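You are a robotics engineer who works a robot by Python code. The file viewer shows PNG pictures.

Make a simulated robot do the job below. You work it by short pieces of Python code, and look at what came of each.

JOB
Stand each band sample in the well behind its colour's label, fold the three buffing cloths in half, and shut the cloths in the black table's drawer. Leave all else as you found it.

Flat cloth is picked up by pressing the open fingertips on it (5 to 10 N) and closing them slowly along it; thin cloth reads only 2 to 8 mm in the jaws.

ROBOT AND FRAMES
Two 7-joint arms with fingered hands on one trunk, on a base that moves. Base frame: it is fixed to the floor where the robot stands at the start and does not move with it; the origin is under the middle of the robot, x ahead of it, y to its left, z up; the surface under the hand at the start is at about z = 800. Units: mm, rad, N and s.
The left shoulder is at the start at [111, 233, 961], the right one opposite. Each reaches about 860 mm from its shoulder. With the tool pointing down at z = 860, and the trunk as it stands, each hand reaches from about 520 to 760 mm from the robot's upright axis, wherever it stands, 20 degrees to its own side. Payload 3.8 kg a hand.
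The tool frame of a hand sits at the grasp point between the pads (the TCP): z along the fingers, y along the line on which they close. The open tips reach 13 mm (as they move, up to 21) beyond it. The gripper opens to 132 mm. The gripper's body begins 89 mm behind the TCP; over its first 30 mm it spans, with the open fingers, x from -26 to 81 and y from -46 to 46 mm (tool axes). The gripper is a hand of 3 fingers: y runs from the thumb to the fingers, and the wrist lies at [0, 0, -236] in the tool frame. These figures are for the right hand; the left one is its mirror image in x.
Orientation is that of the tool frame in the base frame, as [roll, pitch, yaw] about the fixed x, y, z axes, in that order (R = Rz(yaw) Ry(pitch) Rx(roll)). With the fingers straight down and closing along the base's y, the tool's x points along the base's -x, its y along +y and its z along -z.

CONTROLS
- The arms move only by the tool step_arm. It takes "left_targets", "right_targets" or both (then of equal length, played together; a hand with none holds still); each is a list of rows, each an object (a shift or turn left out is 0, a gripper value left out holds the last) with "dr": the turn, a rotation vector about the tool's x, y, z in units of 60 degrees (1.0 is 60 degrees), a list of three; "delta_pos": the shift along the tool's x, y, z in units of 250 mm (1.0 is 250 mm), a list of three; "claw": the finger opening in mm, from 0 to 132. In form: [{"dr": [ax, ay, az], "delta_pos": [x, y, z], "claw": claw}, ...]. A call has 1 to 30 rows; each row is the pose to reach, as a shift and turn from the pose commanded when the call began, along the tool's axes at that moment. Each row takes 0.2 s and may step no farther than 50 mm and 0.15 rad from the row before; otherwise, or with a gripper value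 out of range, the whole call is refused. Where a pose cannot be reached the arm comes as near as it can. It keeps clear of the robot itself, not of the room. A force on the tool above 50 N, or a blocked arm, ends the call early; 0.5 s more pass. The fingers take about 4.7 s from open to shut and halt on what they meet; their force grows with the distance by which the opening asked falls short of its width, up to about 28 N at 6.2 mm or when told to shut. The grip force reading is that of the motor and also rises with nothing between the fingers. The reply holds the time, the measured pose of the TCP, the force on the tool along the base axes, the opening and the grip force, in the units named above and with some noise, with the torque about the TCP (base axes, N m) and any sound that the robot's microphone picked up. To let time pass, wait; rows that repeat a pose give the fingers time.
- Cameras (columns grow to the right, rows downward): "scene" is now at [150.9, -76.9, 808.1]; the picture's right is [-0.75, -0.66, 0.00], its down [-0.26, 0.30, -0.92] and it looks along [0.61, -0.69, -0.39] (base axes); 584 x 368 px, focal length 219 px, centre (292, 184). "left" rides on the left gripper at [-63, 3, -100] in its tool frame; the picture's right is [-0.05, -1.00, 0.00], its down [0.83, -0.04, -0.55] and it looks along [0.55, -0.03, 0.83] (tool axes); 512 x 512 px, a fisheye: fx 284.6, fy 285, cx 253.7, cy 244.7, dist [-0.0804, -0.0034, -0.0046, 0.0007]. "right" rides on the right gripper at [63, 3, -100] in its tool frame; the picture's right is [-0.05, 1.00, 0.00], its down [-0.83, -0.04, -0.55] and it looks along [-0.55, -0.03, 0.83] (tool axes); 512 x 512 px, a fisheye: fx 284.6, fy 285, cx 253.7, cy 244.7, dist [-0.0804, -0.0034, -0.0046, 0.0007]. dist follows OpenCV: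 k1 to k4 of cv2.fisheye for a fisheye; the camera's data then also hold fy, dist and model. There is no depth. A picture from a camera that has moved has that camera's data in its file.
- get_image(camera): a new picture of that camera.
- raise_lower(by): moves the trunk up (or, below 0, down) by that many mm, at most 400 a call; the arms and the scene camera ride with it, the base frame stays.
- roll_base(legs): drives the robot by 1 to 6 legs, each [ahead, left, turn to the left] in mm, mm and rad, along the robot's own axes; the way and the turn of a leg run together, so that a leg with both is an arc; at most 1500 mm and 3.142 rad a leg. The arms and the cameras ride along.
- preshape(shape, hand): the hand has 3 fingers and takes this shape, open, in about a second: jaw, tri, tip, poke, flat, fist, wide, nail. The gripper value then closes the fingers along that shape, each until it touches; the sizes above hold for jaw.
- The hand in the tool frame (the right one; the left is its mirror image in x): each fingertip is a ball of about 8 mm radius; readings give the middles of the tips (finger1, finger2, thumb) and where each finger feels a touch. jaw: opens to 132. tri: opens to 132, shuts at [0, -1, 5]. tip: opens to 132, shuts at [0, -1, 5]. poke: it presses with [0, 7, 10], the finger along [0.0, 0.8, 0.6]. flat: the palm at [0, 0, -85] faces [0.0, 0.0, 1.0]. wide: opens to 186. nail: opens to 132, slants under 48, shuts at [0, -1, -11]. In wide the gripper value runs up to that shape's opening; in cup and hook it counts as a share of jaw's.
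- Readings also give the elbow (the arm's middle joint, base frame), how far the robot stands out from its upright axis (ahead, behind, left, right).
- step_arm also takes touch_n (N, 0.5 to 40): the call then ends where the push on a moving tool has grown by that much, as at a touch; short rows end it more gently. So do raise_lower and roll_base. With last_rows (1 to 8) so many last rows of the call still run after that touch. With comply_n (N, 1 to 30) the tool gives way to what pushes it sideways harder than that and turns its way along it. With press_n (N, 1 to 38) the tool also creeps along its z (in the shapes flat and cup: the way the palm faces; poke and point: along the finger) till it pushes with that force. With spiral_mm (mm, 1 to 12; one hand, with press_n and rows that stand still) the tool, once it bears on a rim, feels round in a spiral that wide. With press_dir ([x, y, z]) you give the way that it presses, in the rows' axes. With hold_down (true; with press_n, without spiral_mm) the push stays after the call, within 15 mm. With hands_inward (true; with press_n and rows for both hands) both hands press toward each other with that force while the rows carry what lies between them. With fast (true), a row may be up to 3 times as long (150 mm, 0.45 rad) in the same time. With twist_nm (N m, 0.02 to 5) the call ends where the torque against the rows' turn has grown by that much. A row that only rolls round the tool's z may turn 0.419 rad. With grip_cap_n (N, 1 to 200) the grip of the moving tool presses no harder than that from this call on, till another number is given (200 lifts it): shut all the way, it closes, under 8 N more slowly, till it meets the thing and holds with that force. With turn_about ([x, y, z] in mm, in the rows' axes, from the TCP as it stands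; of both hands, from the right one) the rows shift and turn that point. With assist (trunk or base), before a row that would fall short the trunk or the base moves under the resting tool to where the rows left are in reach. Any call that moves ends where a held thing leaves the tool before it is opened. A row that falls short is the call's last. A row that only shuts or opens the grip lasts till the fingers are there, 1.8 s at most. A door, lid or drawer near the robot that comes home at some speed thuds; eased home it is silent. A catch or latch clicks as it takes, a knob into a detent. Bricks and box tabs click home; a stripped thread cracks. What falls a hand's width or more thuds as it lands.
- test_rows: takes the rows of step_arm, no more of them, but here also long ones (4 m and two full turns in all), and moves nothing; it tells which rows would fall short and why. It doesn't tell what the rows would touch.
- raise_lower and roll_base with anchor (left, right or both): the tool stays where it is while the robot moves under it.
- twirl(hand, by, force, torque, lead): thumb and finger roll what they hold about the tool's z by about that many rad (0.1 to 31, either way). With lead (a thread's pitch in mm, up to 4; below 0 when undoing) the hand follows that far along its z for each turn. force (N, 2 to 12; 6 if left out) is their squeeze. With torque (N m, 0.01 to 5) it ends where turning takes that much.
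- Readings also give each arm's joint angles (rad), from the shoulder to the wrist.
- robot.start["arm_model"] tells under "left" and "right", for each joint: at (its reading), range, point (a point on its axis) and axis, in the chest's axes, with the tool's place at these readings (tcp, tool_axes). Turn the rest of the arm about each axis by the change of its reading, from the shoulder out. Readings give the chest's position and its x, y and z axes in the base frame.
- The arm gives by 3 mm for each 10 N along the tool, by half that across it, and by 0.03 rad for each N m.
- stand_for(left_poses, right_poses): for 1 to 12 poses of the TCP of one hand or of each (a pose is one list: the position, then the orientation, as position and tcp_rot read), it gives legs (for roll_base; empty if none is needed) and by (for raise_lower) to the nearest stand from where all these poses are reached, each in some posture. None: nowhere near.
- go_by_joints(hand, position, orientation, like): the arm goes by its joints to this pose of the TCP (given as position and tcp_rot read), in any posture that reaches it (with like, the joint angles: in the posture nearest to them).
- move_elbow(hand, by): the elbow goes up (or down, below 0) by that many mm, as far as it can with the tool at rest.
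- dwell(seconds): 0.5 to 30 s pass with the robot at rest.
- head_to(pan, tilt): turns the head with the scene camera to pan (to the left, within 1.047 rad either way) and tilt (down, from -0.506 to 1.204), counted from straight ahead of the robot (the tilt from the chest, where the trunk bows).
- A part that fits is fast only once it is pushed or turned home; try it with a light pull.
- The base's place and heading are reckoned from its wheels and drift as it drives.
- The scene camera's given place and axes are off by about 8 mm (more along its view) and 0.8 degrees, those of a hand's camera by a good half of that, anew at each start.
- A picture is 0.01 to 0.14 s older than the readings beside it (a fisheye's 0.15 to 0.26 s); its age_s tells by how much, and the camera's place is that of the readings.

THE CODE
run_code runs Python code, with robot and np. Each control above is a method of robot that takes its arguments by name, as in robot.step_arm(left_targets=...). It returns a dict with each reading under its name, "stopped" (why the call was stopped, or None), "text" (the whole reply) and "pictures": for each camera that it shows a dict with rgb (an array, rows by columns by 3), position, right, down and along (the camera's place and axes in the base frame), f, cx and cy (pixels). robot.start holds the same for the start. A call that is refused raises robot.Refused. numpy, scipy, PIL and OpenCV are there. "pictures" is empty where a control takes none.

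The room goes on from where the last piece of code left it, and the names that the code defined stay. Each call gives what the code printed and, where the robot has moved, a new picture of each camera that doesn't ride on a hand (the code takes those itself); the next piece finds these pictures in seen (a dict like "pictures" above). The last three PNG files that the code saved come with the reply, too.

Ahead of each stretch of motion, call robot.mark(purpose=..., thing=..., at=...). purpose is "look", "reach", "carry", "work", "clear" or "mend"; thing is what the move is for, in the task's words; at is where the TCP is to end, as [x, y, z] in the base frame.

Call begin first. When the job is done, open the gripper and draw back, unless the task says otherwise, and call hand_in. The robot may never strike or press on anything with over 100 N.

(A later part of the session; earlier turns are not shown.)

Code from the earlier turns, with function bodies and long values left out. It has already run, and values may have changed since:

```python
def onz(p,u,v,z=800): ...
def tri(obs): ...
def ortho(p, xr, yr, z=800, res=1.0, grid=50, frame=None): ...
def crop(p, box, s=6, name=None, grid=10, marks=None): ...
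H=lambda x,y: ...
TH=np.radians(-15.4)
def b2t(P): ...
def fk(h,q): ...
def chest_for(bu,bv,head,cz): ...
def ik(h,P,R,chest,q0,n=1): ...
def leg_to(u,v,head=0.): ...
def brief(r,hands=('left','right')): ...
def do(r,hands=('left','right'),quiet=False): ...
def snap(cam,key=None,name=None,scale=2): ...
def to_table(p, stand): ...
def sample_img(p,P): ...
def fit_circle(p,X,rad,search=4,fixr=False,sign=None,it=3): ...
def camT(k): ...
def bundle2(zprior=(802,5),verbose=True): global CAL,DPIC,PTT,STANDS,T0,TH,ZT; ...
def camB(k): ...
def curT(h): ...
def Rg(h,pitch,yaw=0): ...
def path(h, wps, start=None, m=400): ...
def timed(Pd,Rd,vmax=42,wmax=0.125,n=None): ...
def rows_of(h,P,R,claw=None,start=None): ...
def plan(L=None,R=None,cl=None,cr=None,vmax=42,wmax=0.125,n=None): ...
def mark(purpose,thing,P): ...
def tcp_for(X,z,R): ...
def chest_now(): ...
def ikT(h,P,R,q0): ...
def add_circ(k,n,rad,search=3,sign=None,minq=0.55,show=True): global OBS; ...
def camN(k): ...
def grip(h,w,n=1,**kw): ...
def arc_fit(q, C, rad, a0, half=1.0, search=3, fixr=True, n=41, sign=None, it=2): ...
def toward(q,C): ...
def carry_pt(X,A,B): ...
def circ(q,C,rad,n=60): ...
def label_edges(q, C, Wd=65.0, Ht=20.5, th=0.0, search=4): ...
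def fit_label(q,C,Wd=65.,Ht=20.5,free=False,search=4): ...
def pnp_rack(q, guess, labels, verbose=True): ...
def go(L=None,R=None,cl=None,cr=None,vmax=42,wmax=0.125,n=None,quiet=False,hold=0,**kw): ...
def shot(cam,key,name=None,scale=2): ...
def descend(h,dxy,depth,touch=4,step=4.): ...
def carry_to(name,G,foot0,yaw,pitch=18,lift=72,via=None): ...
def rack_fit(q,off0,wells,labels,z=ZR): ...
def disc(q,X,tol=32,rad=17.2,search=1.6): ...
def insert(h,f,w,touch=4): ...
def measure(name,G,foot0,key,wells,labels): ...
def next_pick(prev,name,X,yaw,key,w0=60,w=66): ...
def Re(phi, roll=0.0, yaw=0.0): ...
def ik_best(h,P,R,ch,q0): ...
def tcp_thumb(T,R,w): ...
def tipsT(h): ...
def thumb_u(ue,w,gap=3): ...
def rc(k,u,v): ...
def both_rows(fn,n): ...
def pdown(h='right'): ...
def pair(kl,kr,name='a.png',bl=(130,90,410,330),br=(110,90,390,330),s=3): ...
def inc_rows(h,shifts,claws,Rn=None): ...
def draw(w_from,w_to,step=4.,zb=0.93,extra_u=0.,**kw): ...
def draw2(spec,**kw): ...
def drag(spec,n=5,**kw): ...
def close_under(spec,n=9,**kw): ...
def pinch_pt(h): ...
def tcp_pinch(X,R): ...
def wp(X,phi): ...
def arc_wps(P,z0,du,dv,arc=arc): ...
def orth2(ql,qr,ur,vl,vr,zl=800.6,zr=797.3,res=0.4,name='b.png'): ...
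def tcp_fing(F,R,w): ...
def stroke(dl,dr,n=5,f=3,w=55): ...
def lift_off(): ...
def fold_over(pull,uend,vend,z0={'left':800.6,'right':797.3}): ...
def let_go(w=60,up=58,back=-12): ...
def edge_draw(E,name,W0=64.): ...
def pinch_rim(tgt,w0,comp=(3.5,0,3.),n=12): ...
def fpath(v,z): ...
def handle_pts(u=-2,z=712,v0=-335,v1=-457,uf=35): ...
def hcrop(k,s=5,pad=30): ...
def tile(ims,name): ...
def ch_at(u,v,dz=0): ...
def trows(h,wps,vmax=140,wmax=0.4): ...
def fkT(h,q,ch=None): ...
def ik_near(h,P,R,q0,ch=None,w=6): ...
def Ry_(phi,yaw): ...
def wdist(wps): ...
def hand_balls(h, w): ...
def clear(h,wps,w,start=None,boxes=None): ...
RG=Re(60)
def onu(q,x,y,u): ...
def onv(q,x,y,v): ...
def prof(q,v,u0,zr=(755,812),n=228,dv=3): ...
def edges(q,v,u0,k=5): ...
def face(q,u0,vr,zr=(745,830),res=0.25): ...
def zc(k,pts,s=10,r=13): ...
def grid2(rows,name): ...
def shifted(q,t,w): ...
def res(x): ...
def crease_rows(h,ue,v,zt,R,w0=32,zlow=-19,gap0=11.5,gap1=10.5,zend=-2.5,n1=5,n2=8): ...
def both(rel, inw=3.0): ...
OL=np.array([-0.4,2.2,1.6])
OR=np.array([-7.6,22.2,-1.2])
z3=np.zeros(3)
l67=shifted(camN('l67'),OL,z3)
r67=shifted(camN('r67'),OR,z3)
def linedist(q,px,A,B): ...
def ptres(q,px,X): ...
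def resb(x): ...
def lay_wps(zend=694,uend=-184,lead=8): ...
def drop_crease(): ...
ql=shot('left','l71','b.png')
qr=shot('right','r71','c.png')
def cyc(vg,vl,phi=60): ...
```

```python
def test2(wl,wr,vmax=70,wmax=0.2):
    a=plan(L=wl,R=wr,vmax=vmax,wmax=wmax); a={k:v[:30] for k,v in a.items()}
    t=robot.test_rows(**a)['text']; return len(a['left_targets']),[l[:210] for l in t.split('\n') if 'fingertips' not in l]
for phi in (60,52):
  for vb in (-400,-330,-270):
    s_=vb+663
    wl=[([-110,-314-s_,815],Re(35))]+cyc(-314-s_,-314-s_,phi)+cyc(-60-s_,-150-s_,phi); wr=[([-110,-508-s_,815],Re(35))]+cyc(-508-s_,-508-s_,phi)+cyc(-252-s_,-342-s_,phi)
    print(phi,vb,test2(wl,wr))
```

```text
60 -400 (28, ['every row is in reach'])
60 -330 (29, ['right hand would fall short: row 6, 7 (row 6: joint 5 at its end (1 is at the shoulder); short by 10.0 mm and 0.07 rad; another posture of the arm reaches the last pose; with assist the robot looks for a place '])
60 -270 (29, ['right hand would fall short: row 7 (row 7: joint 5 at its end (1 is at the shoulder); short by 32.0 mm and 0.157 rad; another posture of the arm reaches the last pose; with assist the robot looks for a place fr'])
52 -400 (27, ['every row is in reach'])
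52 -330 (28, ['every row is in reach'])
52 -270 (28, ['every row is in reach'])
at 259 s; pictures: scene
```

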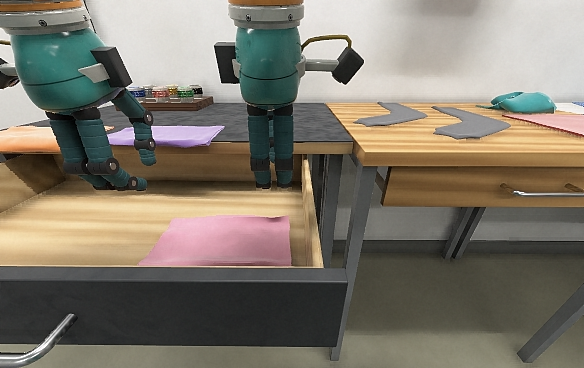

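```python
mark('reach','purple buffing cloth',[-47,-314,804])
r=do(robot.roll_base(legs=[leg_to(-643,-395)])); x,y,th=r['robot x, y, heading']; print(b2t([x,y,0]),th-TH)
r=do(robot.dwell(seconds=0.5),quiet=True)
ql=shot('left','l72','b.png'); qr=shot('right','r72','c.png'); qs=shot('scene','s72','a.png')
```

```text
t 262.5 stopped: None
  left T [-165.9 -208.3  814.3] rot [-2.878  0.002 -1.845] F [0.3, 0.3, 0.2] M [-0.04, 0.08, -0.04] w 29.9 gf 0.1 q [ 1.19  1.04 -0.67  2.18  1.06 -1.75 -1.96] el [-348.   56.  971.]
  right T [-159.2 -393.7  817.3] rot [-2.878  0.003 -1.846] F [-0.3, 0.2, -0.4] M [-0.03, -0.07, 0.0] w 30.6 gf 0.0 q [ 2.24  0.66 -1.81  1.86 -1.69  1.11  1.72] el [-248. -661. 1179.]
[-640.804 -401.872    0.   ] -0.006018326401184382
at 263 s; pictures: scene, b.png, c.png, a.png
```

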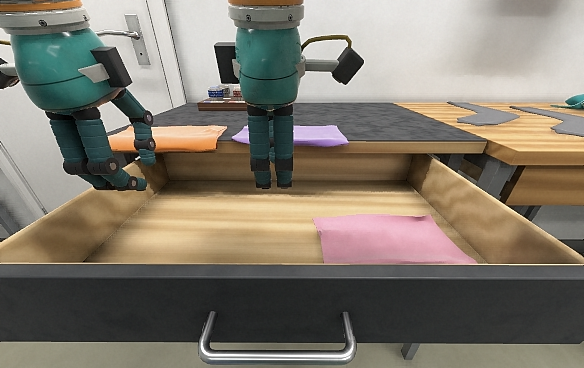

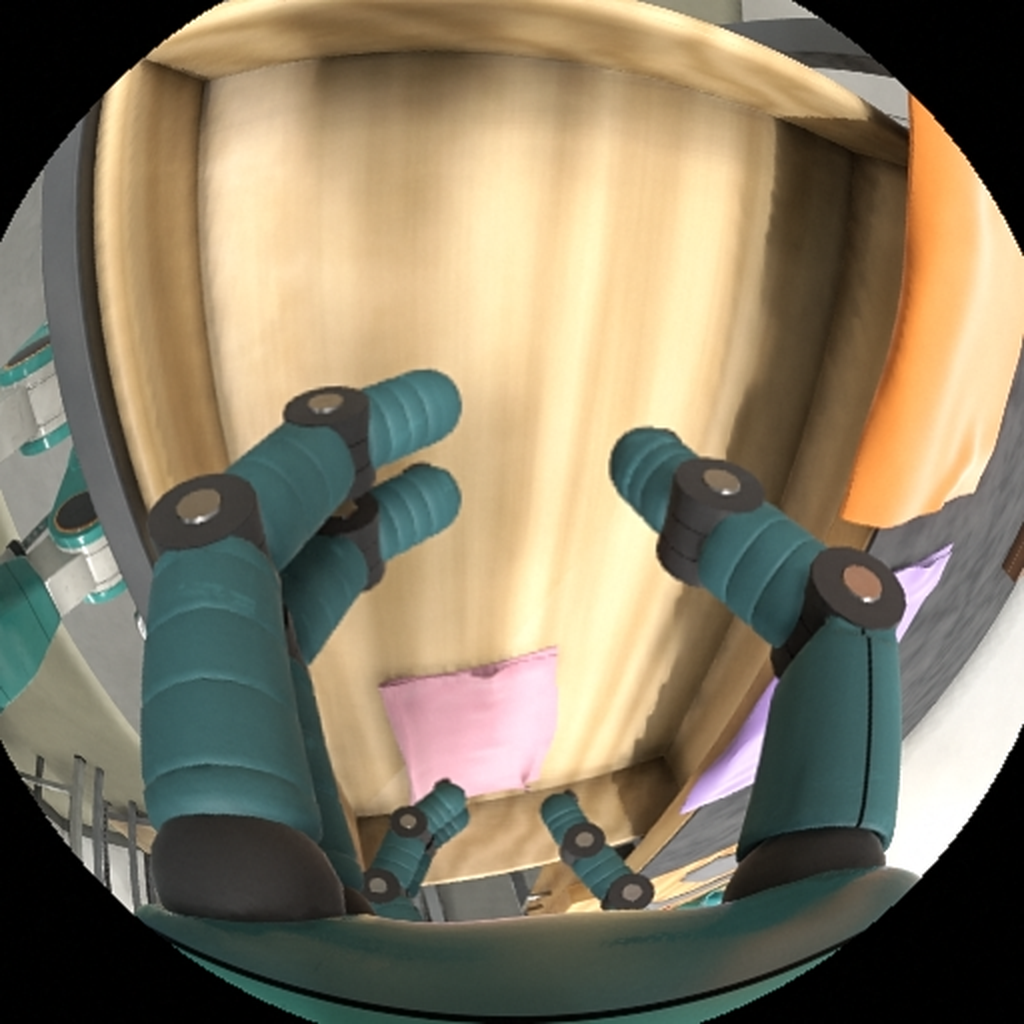

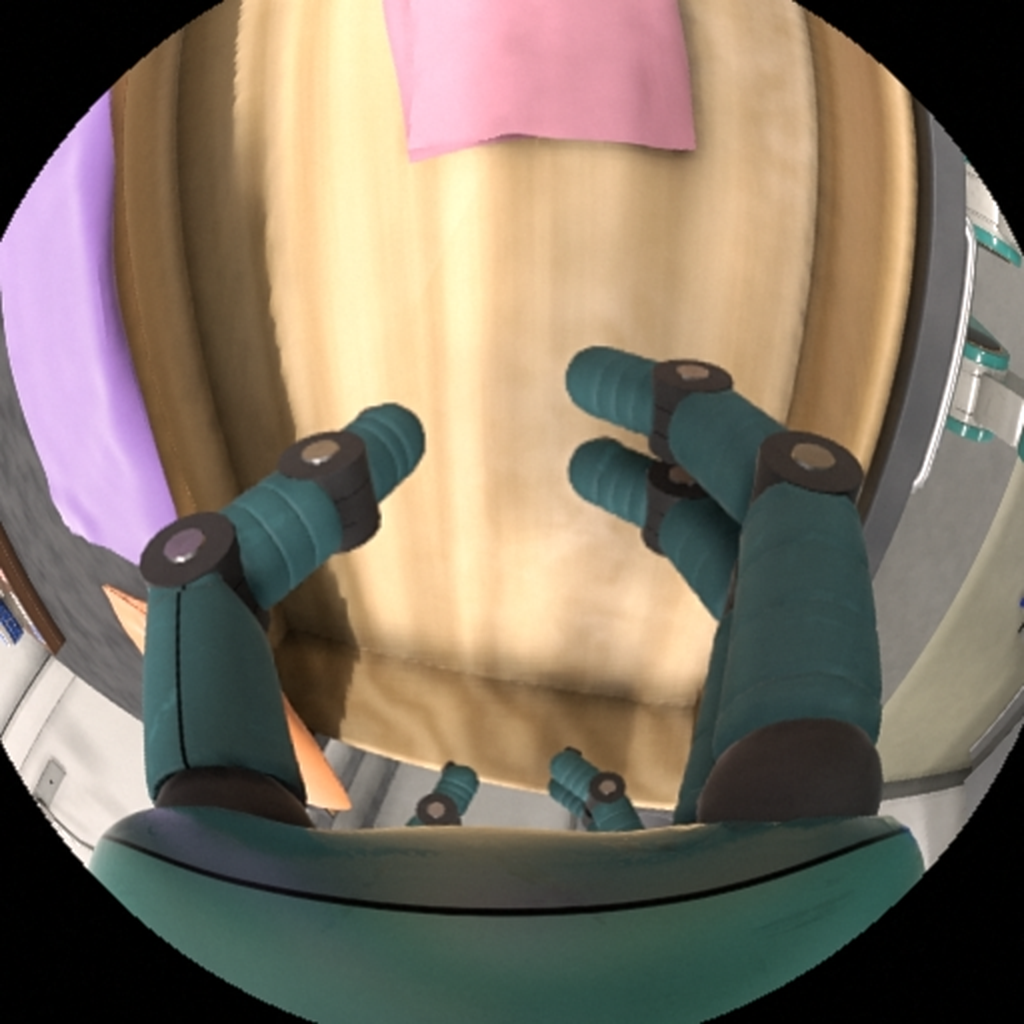

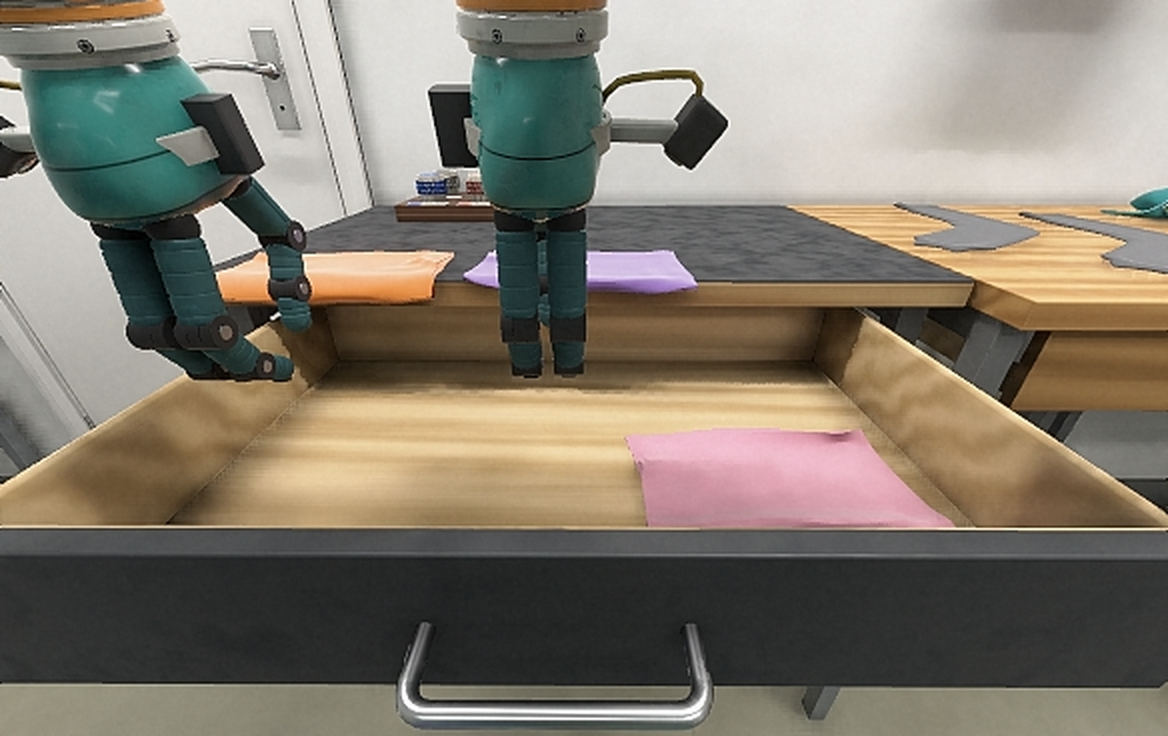

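```python
ql=shifted(camN('l72'),OL,z3); qr=shifted(camN('r72'),OR,z3); qs=camN('s72')
l71=shifted(camN('l71'),OL,z3); r71=shifted(camN('r71'),OR,z3)
print('pink far-left: l71',onz(l71,*H(609,238),676).round(1),'r71',onz(r71,*H(454,597),676).round(1),'l72',onz(ql,*H(556,647),676).round(1),'r72',onz(qr,*H(412,163),676).round(1))
print('pink near-left: l71',onz(l71,*H(322,262),679).round(1),'r71',onz(r71,*H(644,625),679).round(1),'l72',onz(ql,*H(381,686),679).round(1),'r72',onz(qr,*H(696,150),679).round(1))
print('floor FL',onz(ql,*H(207,80),675).round(1),'BL',onz(ql,*H(853,155),675).round(1),onz(qr,*H(288,632),675).round(1),'FL r',onz(qr,*H(697,707),675).round(1),'BR',onz(ql,*H(664,757),675).round(1))
print('G',onz(ql,*H(682,812),800.4).round(1),'scene',onz(qs,*H(697,288),800.4).round(1),'purple left',onz(qs,*H(464,277),804).round(1),onz(qs,*H(485,287),800).round(1))
print('orange right crease',tri([(ql,*H(843,517)),(qs,*H(433,298))]),'orange left',onz(qr,*H(351,808),780))
print('purple crease mid', [onu(qs,*H(x_,y_),-33).round(0) for x_,y_ in [(600,292),(650,292),(680,289)]], 'orange',[onu(qs,*H(x_,y_),-30).round(0) for x_,y_ in [(240,303),(340,304),(420,303)]])
crop(qs,(100,115,360,165),6,'a.png',10)
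```

```text
pink far-left: l71 [ -90.9 -441.   676. ] r71 [ -85.  -436.9  676. ] l72 [ -93.6 -441.7  676. ] r72 [ -92.6 -436.1  676. ]
pink near-left: l71 [-213.4 -447.5  679. ] r71 [-207.9 -437.8  679. ] l72 [-214.5 -449.9  679. ] r72 [-215.3 -440.5  679. ]
floor FL [-263.8  -91.1  675. ] BL [ 68.6 -99.3 675. ] [ 81.9 -89.2 675. ] FL r [-259.9  -84.2  675. ] BR [  61.6 -694.9  675. ]
G [ -28.5 -516.9  800.4] scene [ -42.5 -511.6  800.4] purple left [ -17.5 -294.7  804. ] [ -35.6 -317.5  800. ]
orange right crease (array([ -17.367, -262.428,  784.842]), [1.6294211692671379, 1.6294211692669678]) orange left [  3.427  13.787 780.   ]
purple crease mid [array([ -33., -424.,  794.]), array([ -33., -470.,  794.]), array([ -33., -498.,  796.])] orange [array([-30., -84., 784.]), array([ -30., -178.,  782.]), array([ -30., -253.,  783.])]
at 263 s; pictures: a.png
```

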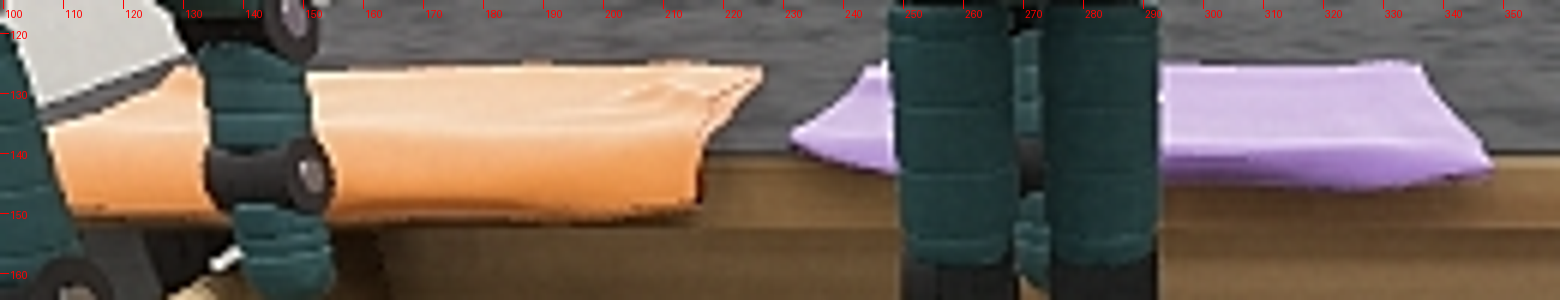

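```python
preL=tcp_fing([-62,-316,777],RG,36); preR=tcp_fing([-60,-505,779],RG,36)
wl=[([-112,-285,812],Re(42)),(preL,RG)]; wr=[([-108,-473,815],Re(42)),(preR,RG)]
print(clear('left',wl,36),clear('right',wr,36))
a=plan(L=wl,R=wr,cl=36,cr=36); t=robot.test_rows(**a)['text']; print(t)
if 'fall short' not in t:
    mark('reach','purple buffing cloth',preL)
    r=do(robot.step_arm(**a)); do(robot.dwell(seconds=0.5),quiet=True)
    ql=shot('left','l73','b.png'); qr=shot('right','r73','c.png')
```

```text
{'slab': (32, [-53.0, -316.0, 802.0], 14)} {'slab': (36, [-51.0, -505.0, 804.0], 14)}
every row is in reach
left fingertips at the last pose, as now bent (base frame): [[190.0, -296.0, 778.0], [183.0, -319.0, 778.0], [208.0, -314.0, 822.0]]
right fingertips at the last pose, as now bent (base frame): [[134.0, -502.0, 781.0], [141.0, -479.0, 780.0], [160.0, -496.0, 824.0]]
t 265.3 stopped: None
  left T [ -53.2 -316.5  801.4] rot [-2.094  0.005 -1.842] F [0.4, 1.1, 0.1] M [-0.05, 0.11, -0.2] w 33.8 gf 0.1 q [ 1.22  0.74 -1.08  2.03 -0.03 -1.5  -1.71] el [-322.  -25.  911.]
  right T [ -50.6 -505.1  803.4] rot [-2.096 -0.002 -1.838] F [-1.3, 0.7, 0.2] M [-0.05, -0.08, -0.05] w 34.6 gf 0.0 q [ 2.14  0.75 -2.19  2.04 -2.86  1.3   2.37] el [-248. -705. 1145.]
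  >> left joints allow a turn about the tool's z of: [2.618, -3.316]
  >> right joints allow a turn about the tool's z of: [0.698, -5.76]
at 266 s; pictures: scene, b.png, c.png
```

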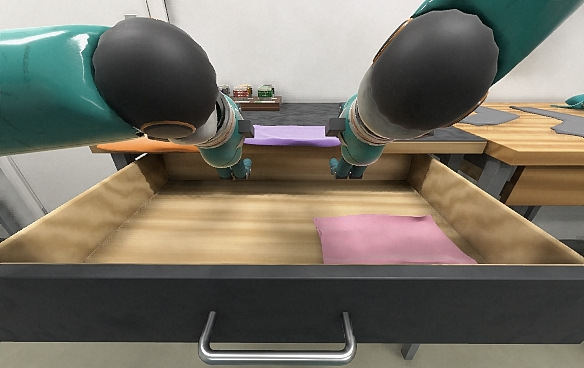

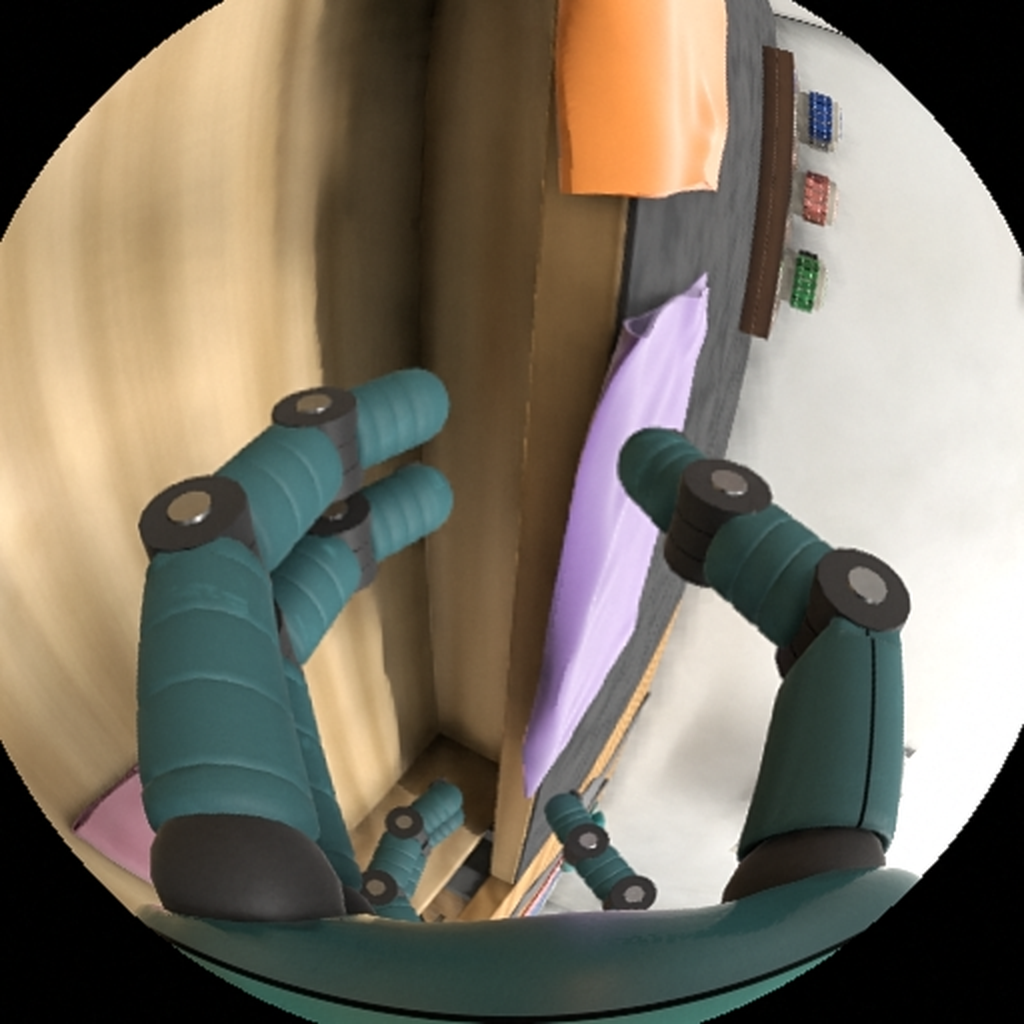

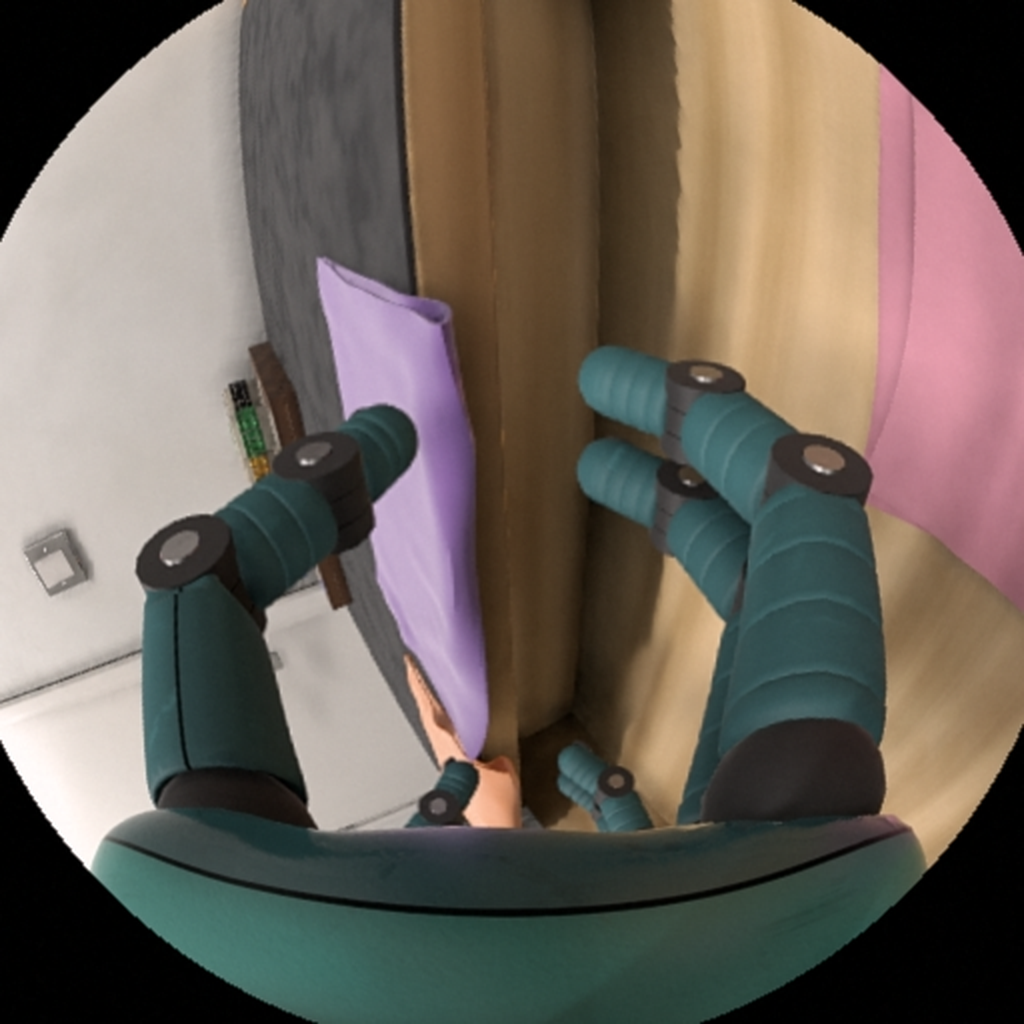

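```python
ql=shifted(camN('l73'),OL,z3); qr=shifted(camN('r73'),OR,z3)
print('crease right',tri([(ql,*H(527,795)),(qr,*H(449,312))]))
print('crease left',tri([(ql,*H(626,324)),(qr,*H(473,756))]))
print('far right',tri([(ql,*H(634,628)),(qr,*H(320,258))]),onz(qr,*H(320,258),802))
print('orange crease right',tri([(ql,*H(561,192)),(qr,*H(512,760))]),tri([(ql,*H(561,192)),(shifted(camN('l72'),OL,z3),*H(843,517))]))
print(edges(ql,-275,-3),edges(qr,-530,-6),edges(qr,-560,-6))
print('ref',edges(l67,-525,-5.4),edges(r67,-770,-10))
tile([face(ql,-3,(-430,-240)),face(qr,-6,(-560,-380))],'a.png')
print(tipsT('left')+OL,tipsT('right')+OR)
```

```text
crease right (array([ -30.895, -508.384,  800.154]), [0.33924788872735906, 0.3392478887273434])
crease left (array([ -16.26 , -289.552,  806.04 ]), [1.33654665613911, 1.3365466561387787])
far right (array([ 102.06 , -508.356,  801.788]), [0.3802860782622853, 0.380286078262251]) [  99.125 -508.788  802.   ]
orange crease right (array([ -14.097, -259.567,  784.673]), [0.04867434417893991, 0.04867434417889118]) (array([ -22.216, -259.23 ,  789.132]), [0.6654541493148157, 0.6654541493147571])
[(np.float64(774.8), 6.6), (np.float64(794.7), -3.0), (np.float64(796.2), 10.8), (np.float64(797.9), -33.4), (np.float64(800.4), 24.7)] [(np.float64(770.3), -1.5), (np.float64(773.6), 5.7), (np.float64(786.9), 1.4), (np.float64(797.4), -32.4), (np.float64(799.7), 15.6)] [(np.float64(768.8), -2.7), (np.float64(772.3), 4.1), (np.float64(773.3), 4.5), (np.float64(797.2), -37.7), (np.float64(799.4), 17.1)]
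ref [(np.float64(774.6), 5.2), (np.float64(790.7), 1.4), (np.float64(797.7), -40.1), (np.float64(800.2), 21.3), (np.float64(809.0), -2.6)] [(np.float64(773.1), 13.9), (np.float64(795.7), 11.7), (np.float64(797.7), -34.1), (np.float64(799.9), 18.4), (np.float64(803.0), -1.9)]
(1480, 340)
[[ -60.645 -301.758  778.136]
 [ -61.373 -325.557  777.571]
 [ -36.072 -314.279  824.884]] [[ -66.024 -494.892  777.645]
 [ -66.255 -470.694  777.2  ]
 [ -41.714 -482.882  824.646]]
at 266 s; pictures: a.png
```

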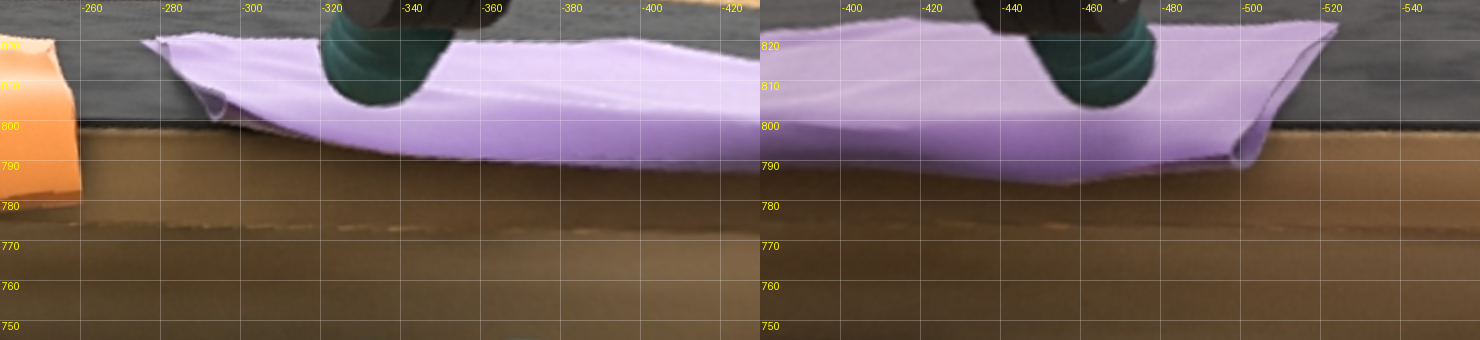

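```python
for k in ['l44','l45','l46','l47','l50','l51','r46','r47','r50']: print(k,camN(k)['position'].round(0),camN(k)['along'].round(2))
tile([ortho(camN('l47'),(-60,130),(-400,-250),803,0.25,20),ortho(l71,(-60,130),(-400,-250),801,0.25,20)],'a.png')
crop(ql,(270,110,370,250),7,'b.png',10)
```

```text
l44 [ -83. -238.  870.] [ 0.54 -0.57 -0.62]
l45 [ -98. -240.  886.] [ 0.54 -0.57 -0.62]
l46 [  73. -254.  924.] [-0.2  -0.57 -0.8 ]
l47 [  60. -255.  982.] [-0.2  -0.57 -0.8 ]
l50 [ -85. -506.  954.] [ 0.54 -0.56 -0.63]
l51 [-100. -499.  851.] [ 0.56 -0.57 -0.61]
r46 [  81. -560.  930.] [-0.2   0.56 -0.8 ]
r47 [  69. -560.  987.] [-0.2   0.56 -0.8 ]
r50 [ -83. -823.  962.] [ 0.54  0.56 -0.62]
(1200, 760)
at 266 s; pictures: a.png, b.png
```

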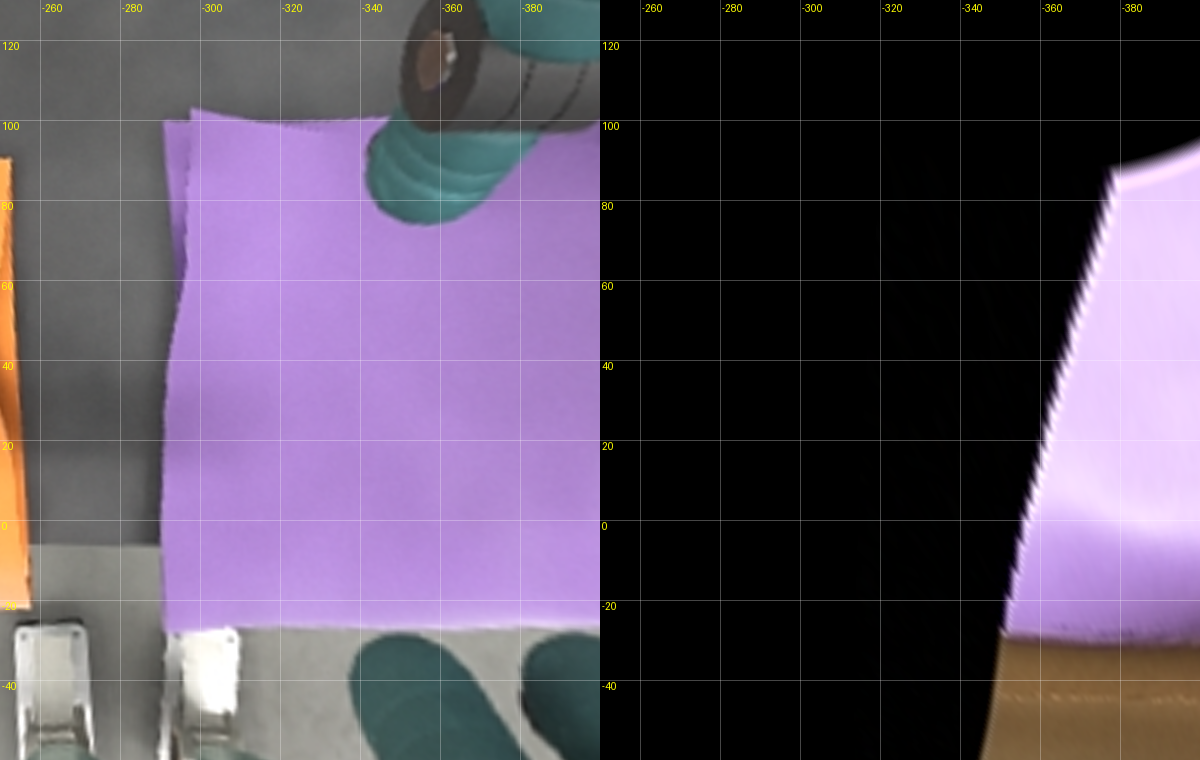

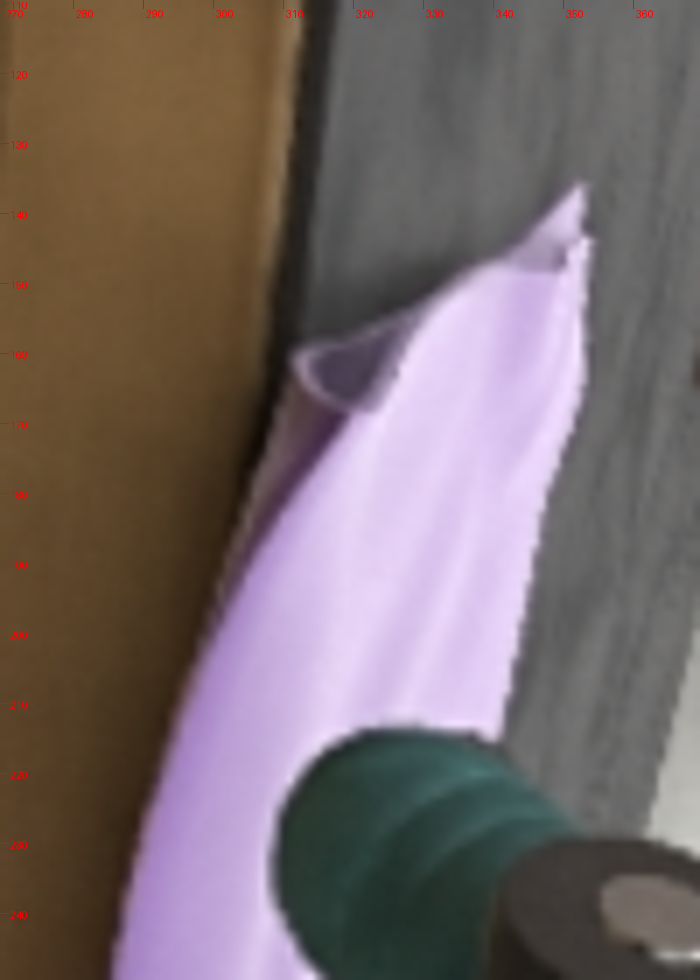

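```python
rl,El=crease_rows('left',-2.8,-316,799.0,RG,w0=36,zlow=-20,zend=-1.5); rr,Er=crease_rows('right',1.8,-506,801.8,RG,w0=36,zlow=-21,zend=-2.5); print(El,Er)
t=robot.test_rows(left_targets=rl,right_targets=rr)['text']; print(t)
if 'fall short' not in t:
    mark('reach','purple buffing cloth',El)
    r=do(robot.step_arm(left_targets=rl,right_targets=rr)); print(r['left_fingertips'],r['right_fingertips'],r.get('left_touch'),r.get('right_touch')); print(tipsT('left'),tipsT('right'))
    ql=shot('left','l74','b.png'); qr=shot('right','r74','c.png')
```

```text
[ -13.63  -316.     806.928] [  -9.03  -506.     808.728]
every row is in reach
left fingertips at the last pose, as now bent (base frame): [[227.0, -306.0, 782.0], [220.0, -330.0, 782.0], [247.0, -324.0, 828.0]]
right fingertips at the last pose, as now bent (base frame): [[174.0, -514.0, 783.0], [180.0, -491.0, 783.0], [201.0, -509.0, 830.0]]
t 269.3 stopped: None
  left T [ -13.8 -316.   807.6] rot [-2.093 -0.005 -1.842] F [1.1, 0.3, 2.2] M [-0.08, 0.06, -0.23] w 8.3 gf 27.9 q [ 1.27  0.74 -1.05  1.9   0.02 -1.4  -1.74] el [-312.  -32.  922.]
  right T [ -10.1 -506.8  809.4] rot [-2.089 -0.002 -1.847] F [-3.1, 0.7, 1.3] M [-0.05, -0.07, -0.02] w 0.0 gf 5.0 q [ 2.14  0.76 -2.18  1.92 -2.83  1.19  2.32] el [-248. -705. 1147.]
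  >> left joints allow a turn about the tool's z of: [2.618, -3.491]
  >> right joints allow a turn about the tool's z of: [0.873, -5.76]
[[-12.5, 7.5, 2.4], [11.3, 7.5, 3.7], [0.1, -6.3, 0.0]] [[12.3, 11.1, 5.9], [-12.3, 8.3, 6.3], [0.7, -6.9, 5.2]] None [None, [-6.8, 7.9, 15.1], None]
[[ -15.501 -303.523  799.84 ]
 [ -14.355 -327.325  799.311]
 [ -10.688 -316.054  813.061]] [[ -10.557 -519.128  796.86 ]
 [  -8.718 -494.531  799.045]
 [  -2.2   -507.531  812.82 ]]
at 269 s; pictures: scene, b.png, c.png
```

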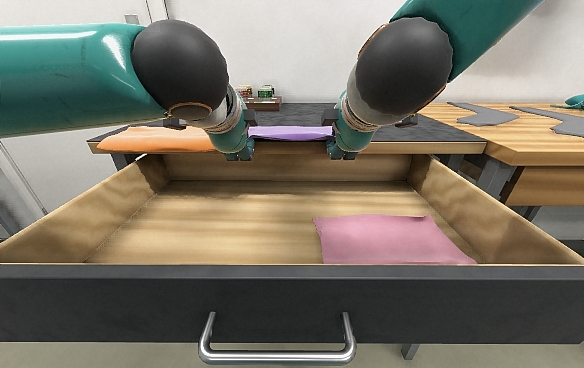

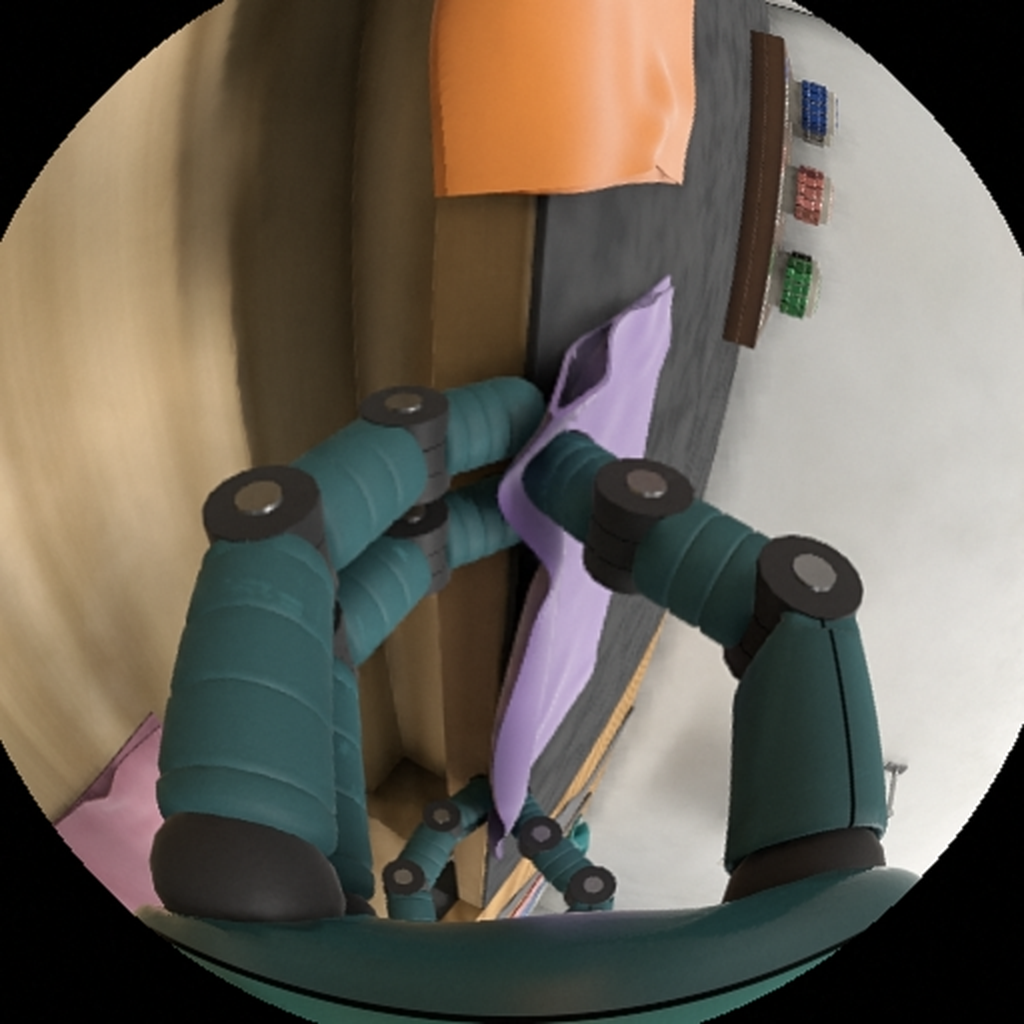

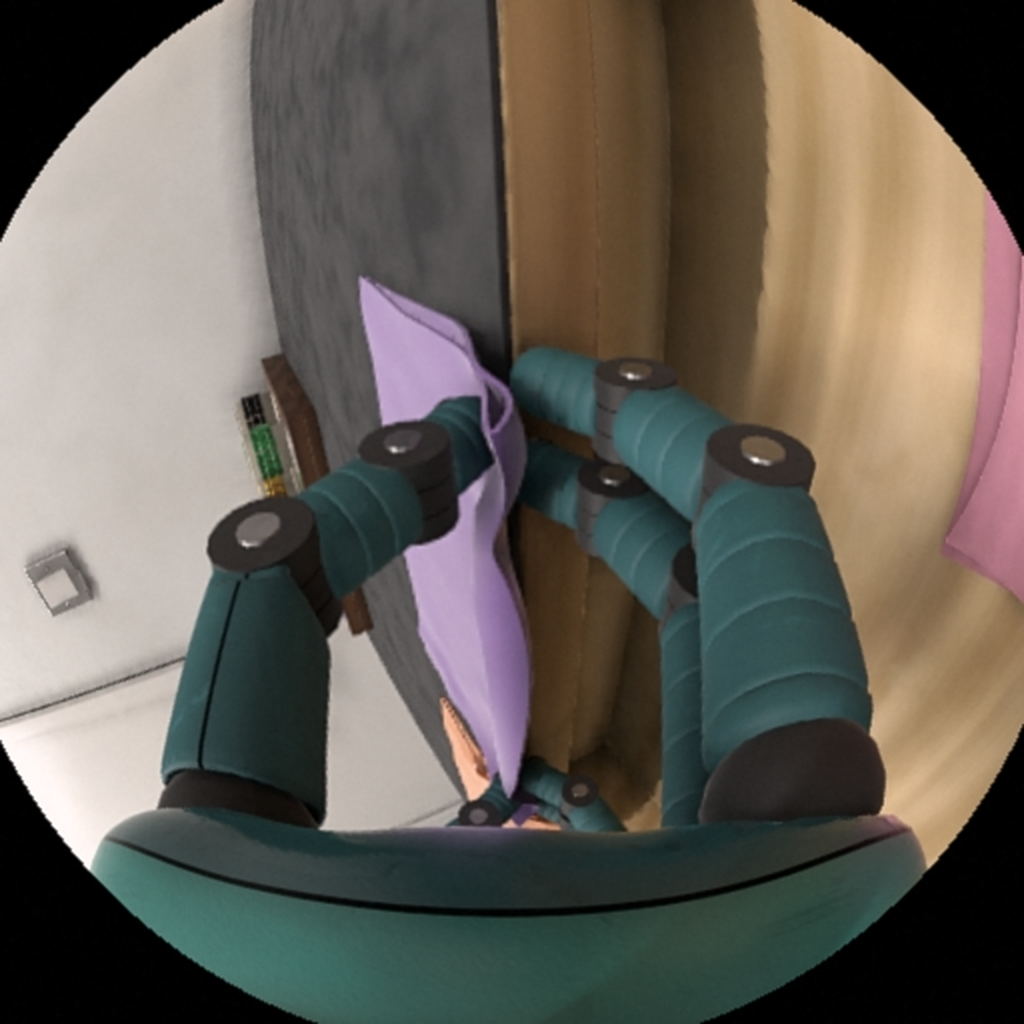

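```python
sl=[[0,0,1],[-1,-0.5,2],[-1.5,-1,3],[-1.5,-1,3],[-1.5,-1,3]]; sr=[[-2,0,1],[-3.5,0.5,2],[-4,1,3],[-4,1,3],[-4,1,3]]
r=do(robot.step_arm(left_targets=inc_rows('left',sl,[0]*5),right_targets=inc_rows('right',sr,[0]*5))); print(r['left_fingertips'],r['right_fingertips'],r.get('left_touch'),r.get('right_touch'))
ql=shot('left','l75'); qr=shot('right','r75'); pair('l75','r75')
```

```text
t 270.9 stopped: None
  left T [ -15.3 -317.3  810. ] rot [-2.095 -0.005 -1.84 ] F [0.5, 0.9, 0.2] M [-0.06, 0.11, -0.21] w 7.9 gf 27.1 q [ 1.27  0.74 -1.04  1.91  0.03 -1.41 -1.74] el [-311.  -32.  922.]
  right T [ -13.3 -505.3  811.5] rot [-2.089 -0.002 -1.847] F [-0.6, 0.5, 0.5] M [-0.05, -0.13, -0.01] w 0.0 gf 12.6 q [ 2.15  0.76 -2.17  1.93 -2.83  1.2   2.32] el [-249. -706. 1148.]
  >> left joints allow a turn about the tool's z of: [2.618, -3.491]
  >> right joints allow a turn about the tool's z of: [0.873, -5.76]
[[-11.4, 5.8, 3.0], [11.3, 7.5, 3.7], [0.3, -4.2, 0.1]] [[12.4, 7.3, 5.4], [-11.6, 6.9, 6.2], [0.7, -6.9, 5.2]] None None
at 271 s; pictures: scene, a.png
```

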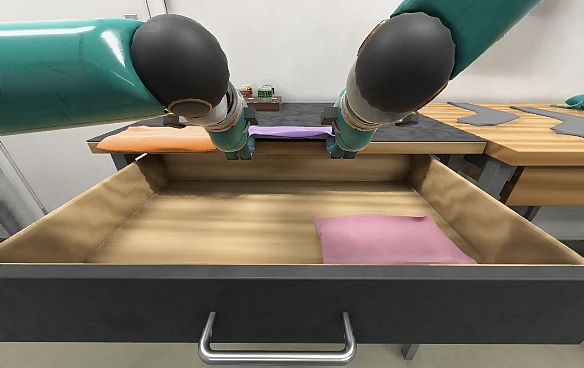

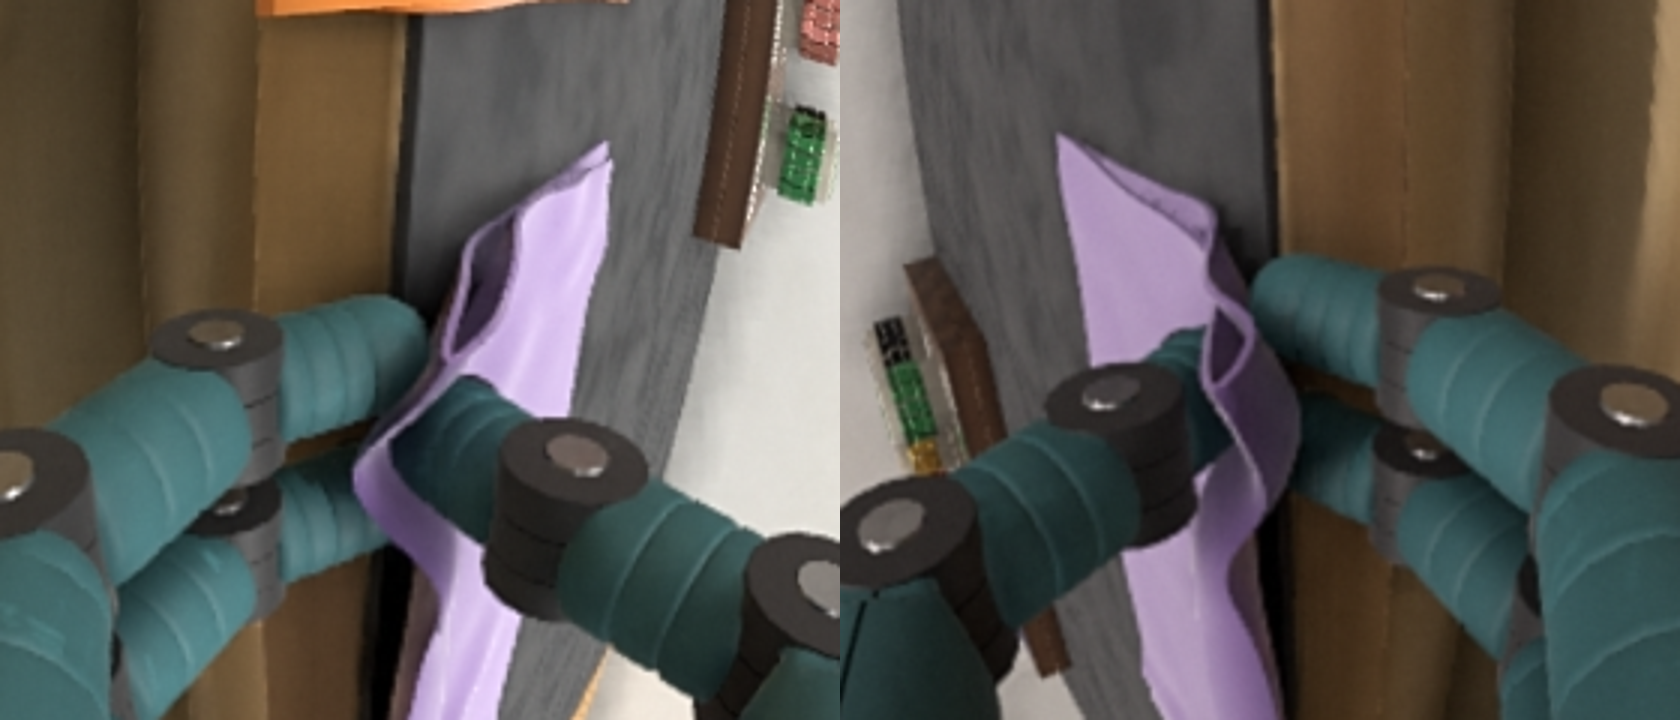

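```python
wl,wr=both([((-4,0,18),58),((-30,0,66),50),((-60,2,90),42),((-68,4,72),37),((-54,6,20),33)],2.)
print(clear('left',wl,0),clear('right',wr,0))
a=plan(L=wl,R=wr,cl=0,cr=0,vmax=20); print(len(a['left_targets'])); t=robot.test_rows(**a)['text']; print(t)
if 'fall short' not in t:
    mark('carry','purple buffing cloth',[-184,-313,696])
    r=do(robot.step_arm(**a)); r=do(robot.dwell(seconds=0.5),quiet=True)
    ql=shot('left','l76','b.png'); qr=shot('right','r76','c.png')
```

```text
{'slab': (4, [-15.0, -317.0, 810.0], 0)} {'slab': (9, [-13.0, -505.0, 812.0], 7)}
12
every row is in reach
left fingertips at the last pose, as now bent (base frame): [[178.0, -290.0, 824.0], [171.0, -312.0, 824.0], [182.0, -303.0, 833.0]]
right fingertips at the last pose, as now bent (base frame): [[124.0, -491.0, 823.0], [131.0, -468.0, 823.0], [139.0, -483.0, 831.0]]
t 273.8 stopped: None
  left T [ -69.5 -312.7  829.5] rot [-2.567  0.    -1.847] F [0.3, 0.1, 0.1] M [-0.04, 0.1, -0.07] w 7.6 gf 28.0 q [ 1.38  0.74 -0.84  1.96  0.65 -1.69 -1.92] el [-290.  -38.  953.]
  right T [ -67.5 -497.3  831.9] rot [-2.569  0.    -1.841] F [-0.5, 0.8, -0.2] M [-0.06, -0.11, -0.03] w 0.0 gf 28.2 q [ 2.39  0.84 -2.15  1.96 -2.08  0.87  1.87] el [-272. -713. 1223.]
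  >> left joints allow a turn about the tool's z of: [2.094, -4.363]
  >> right joints allow a turn about the tool's z of: [2.269, -5.236]
at 275 s; pictures: scene, b.png, c.png
```

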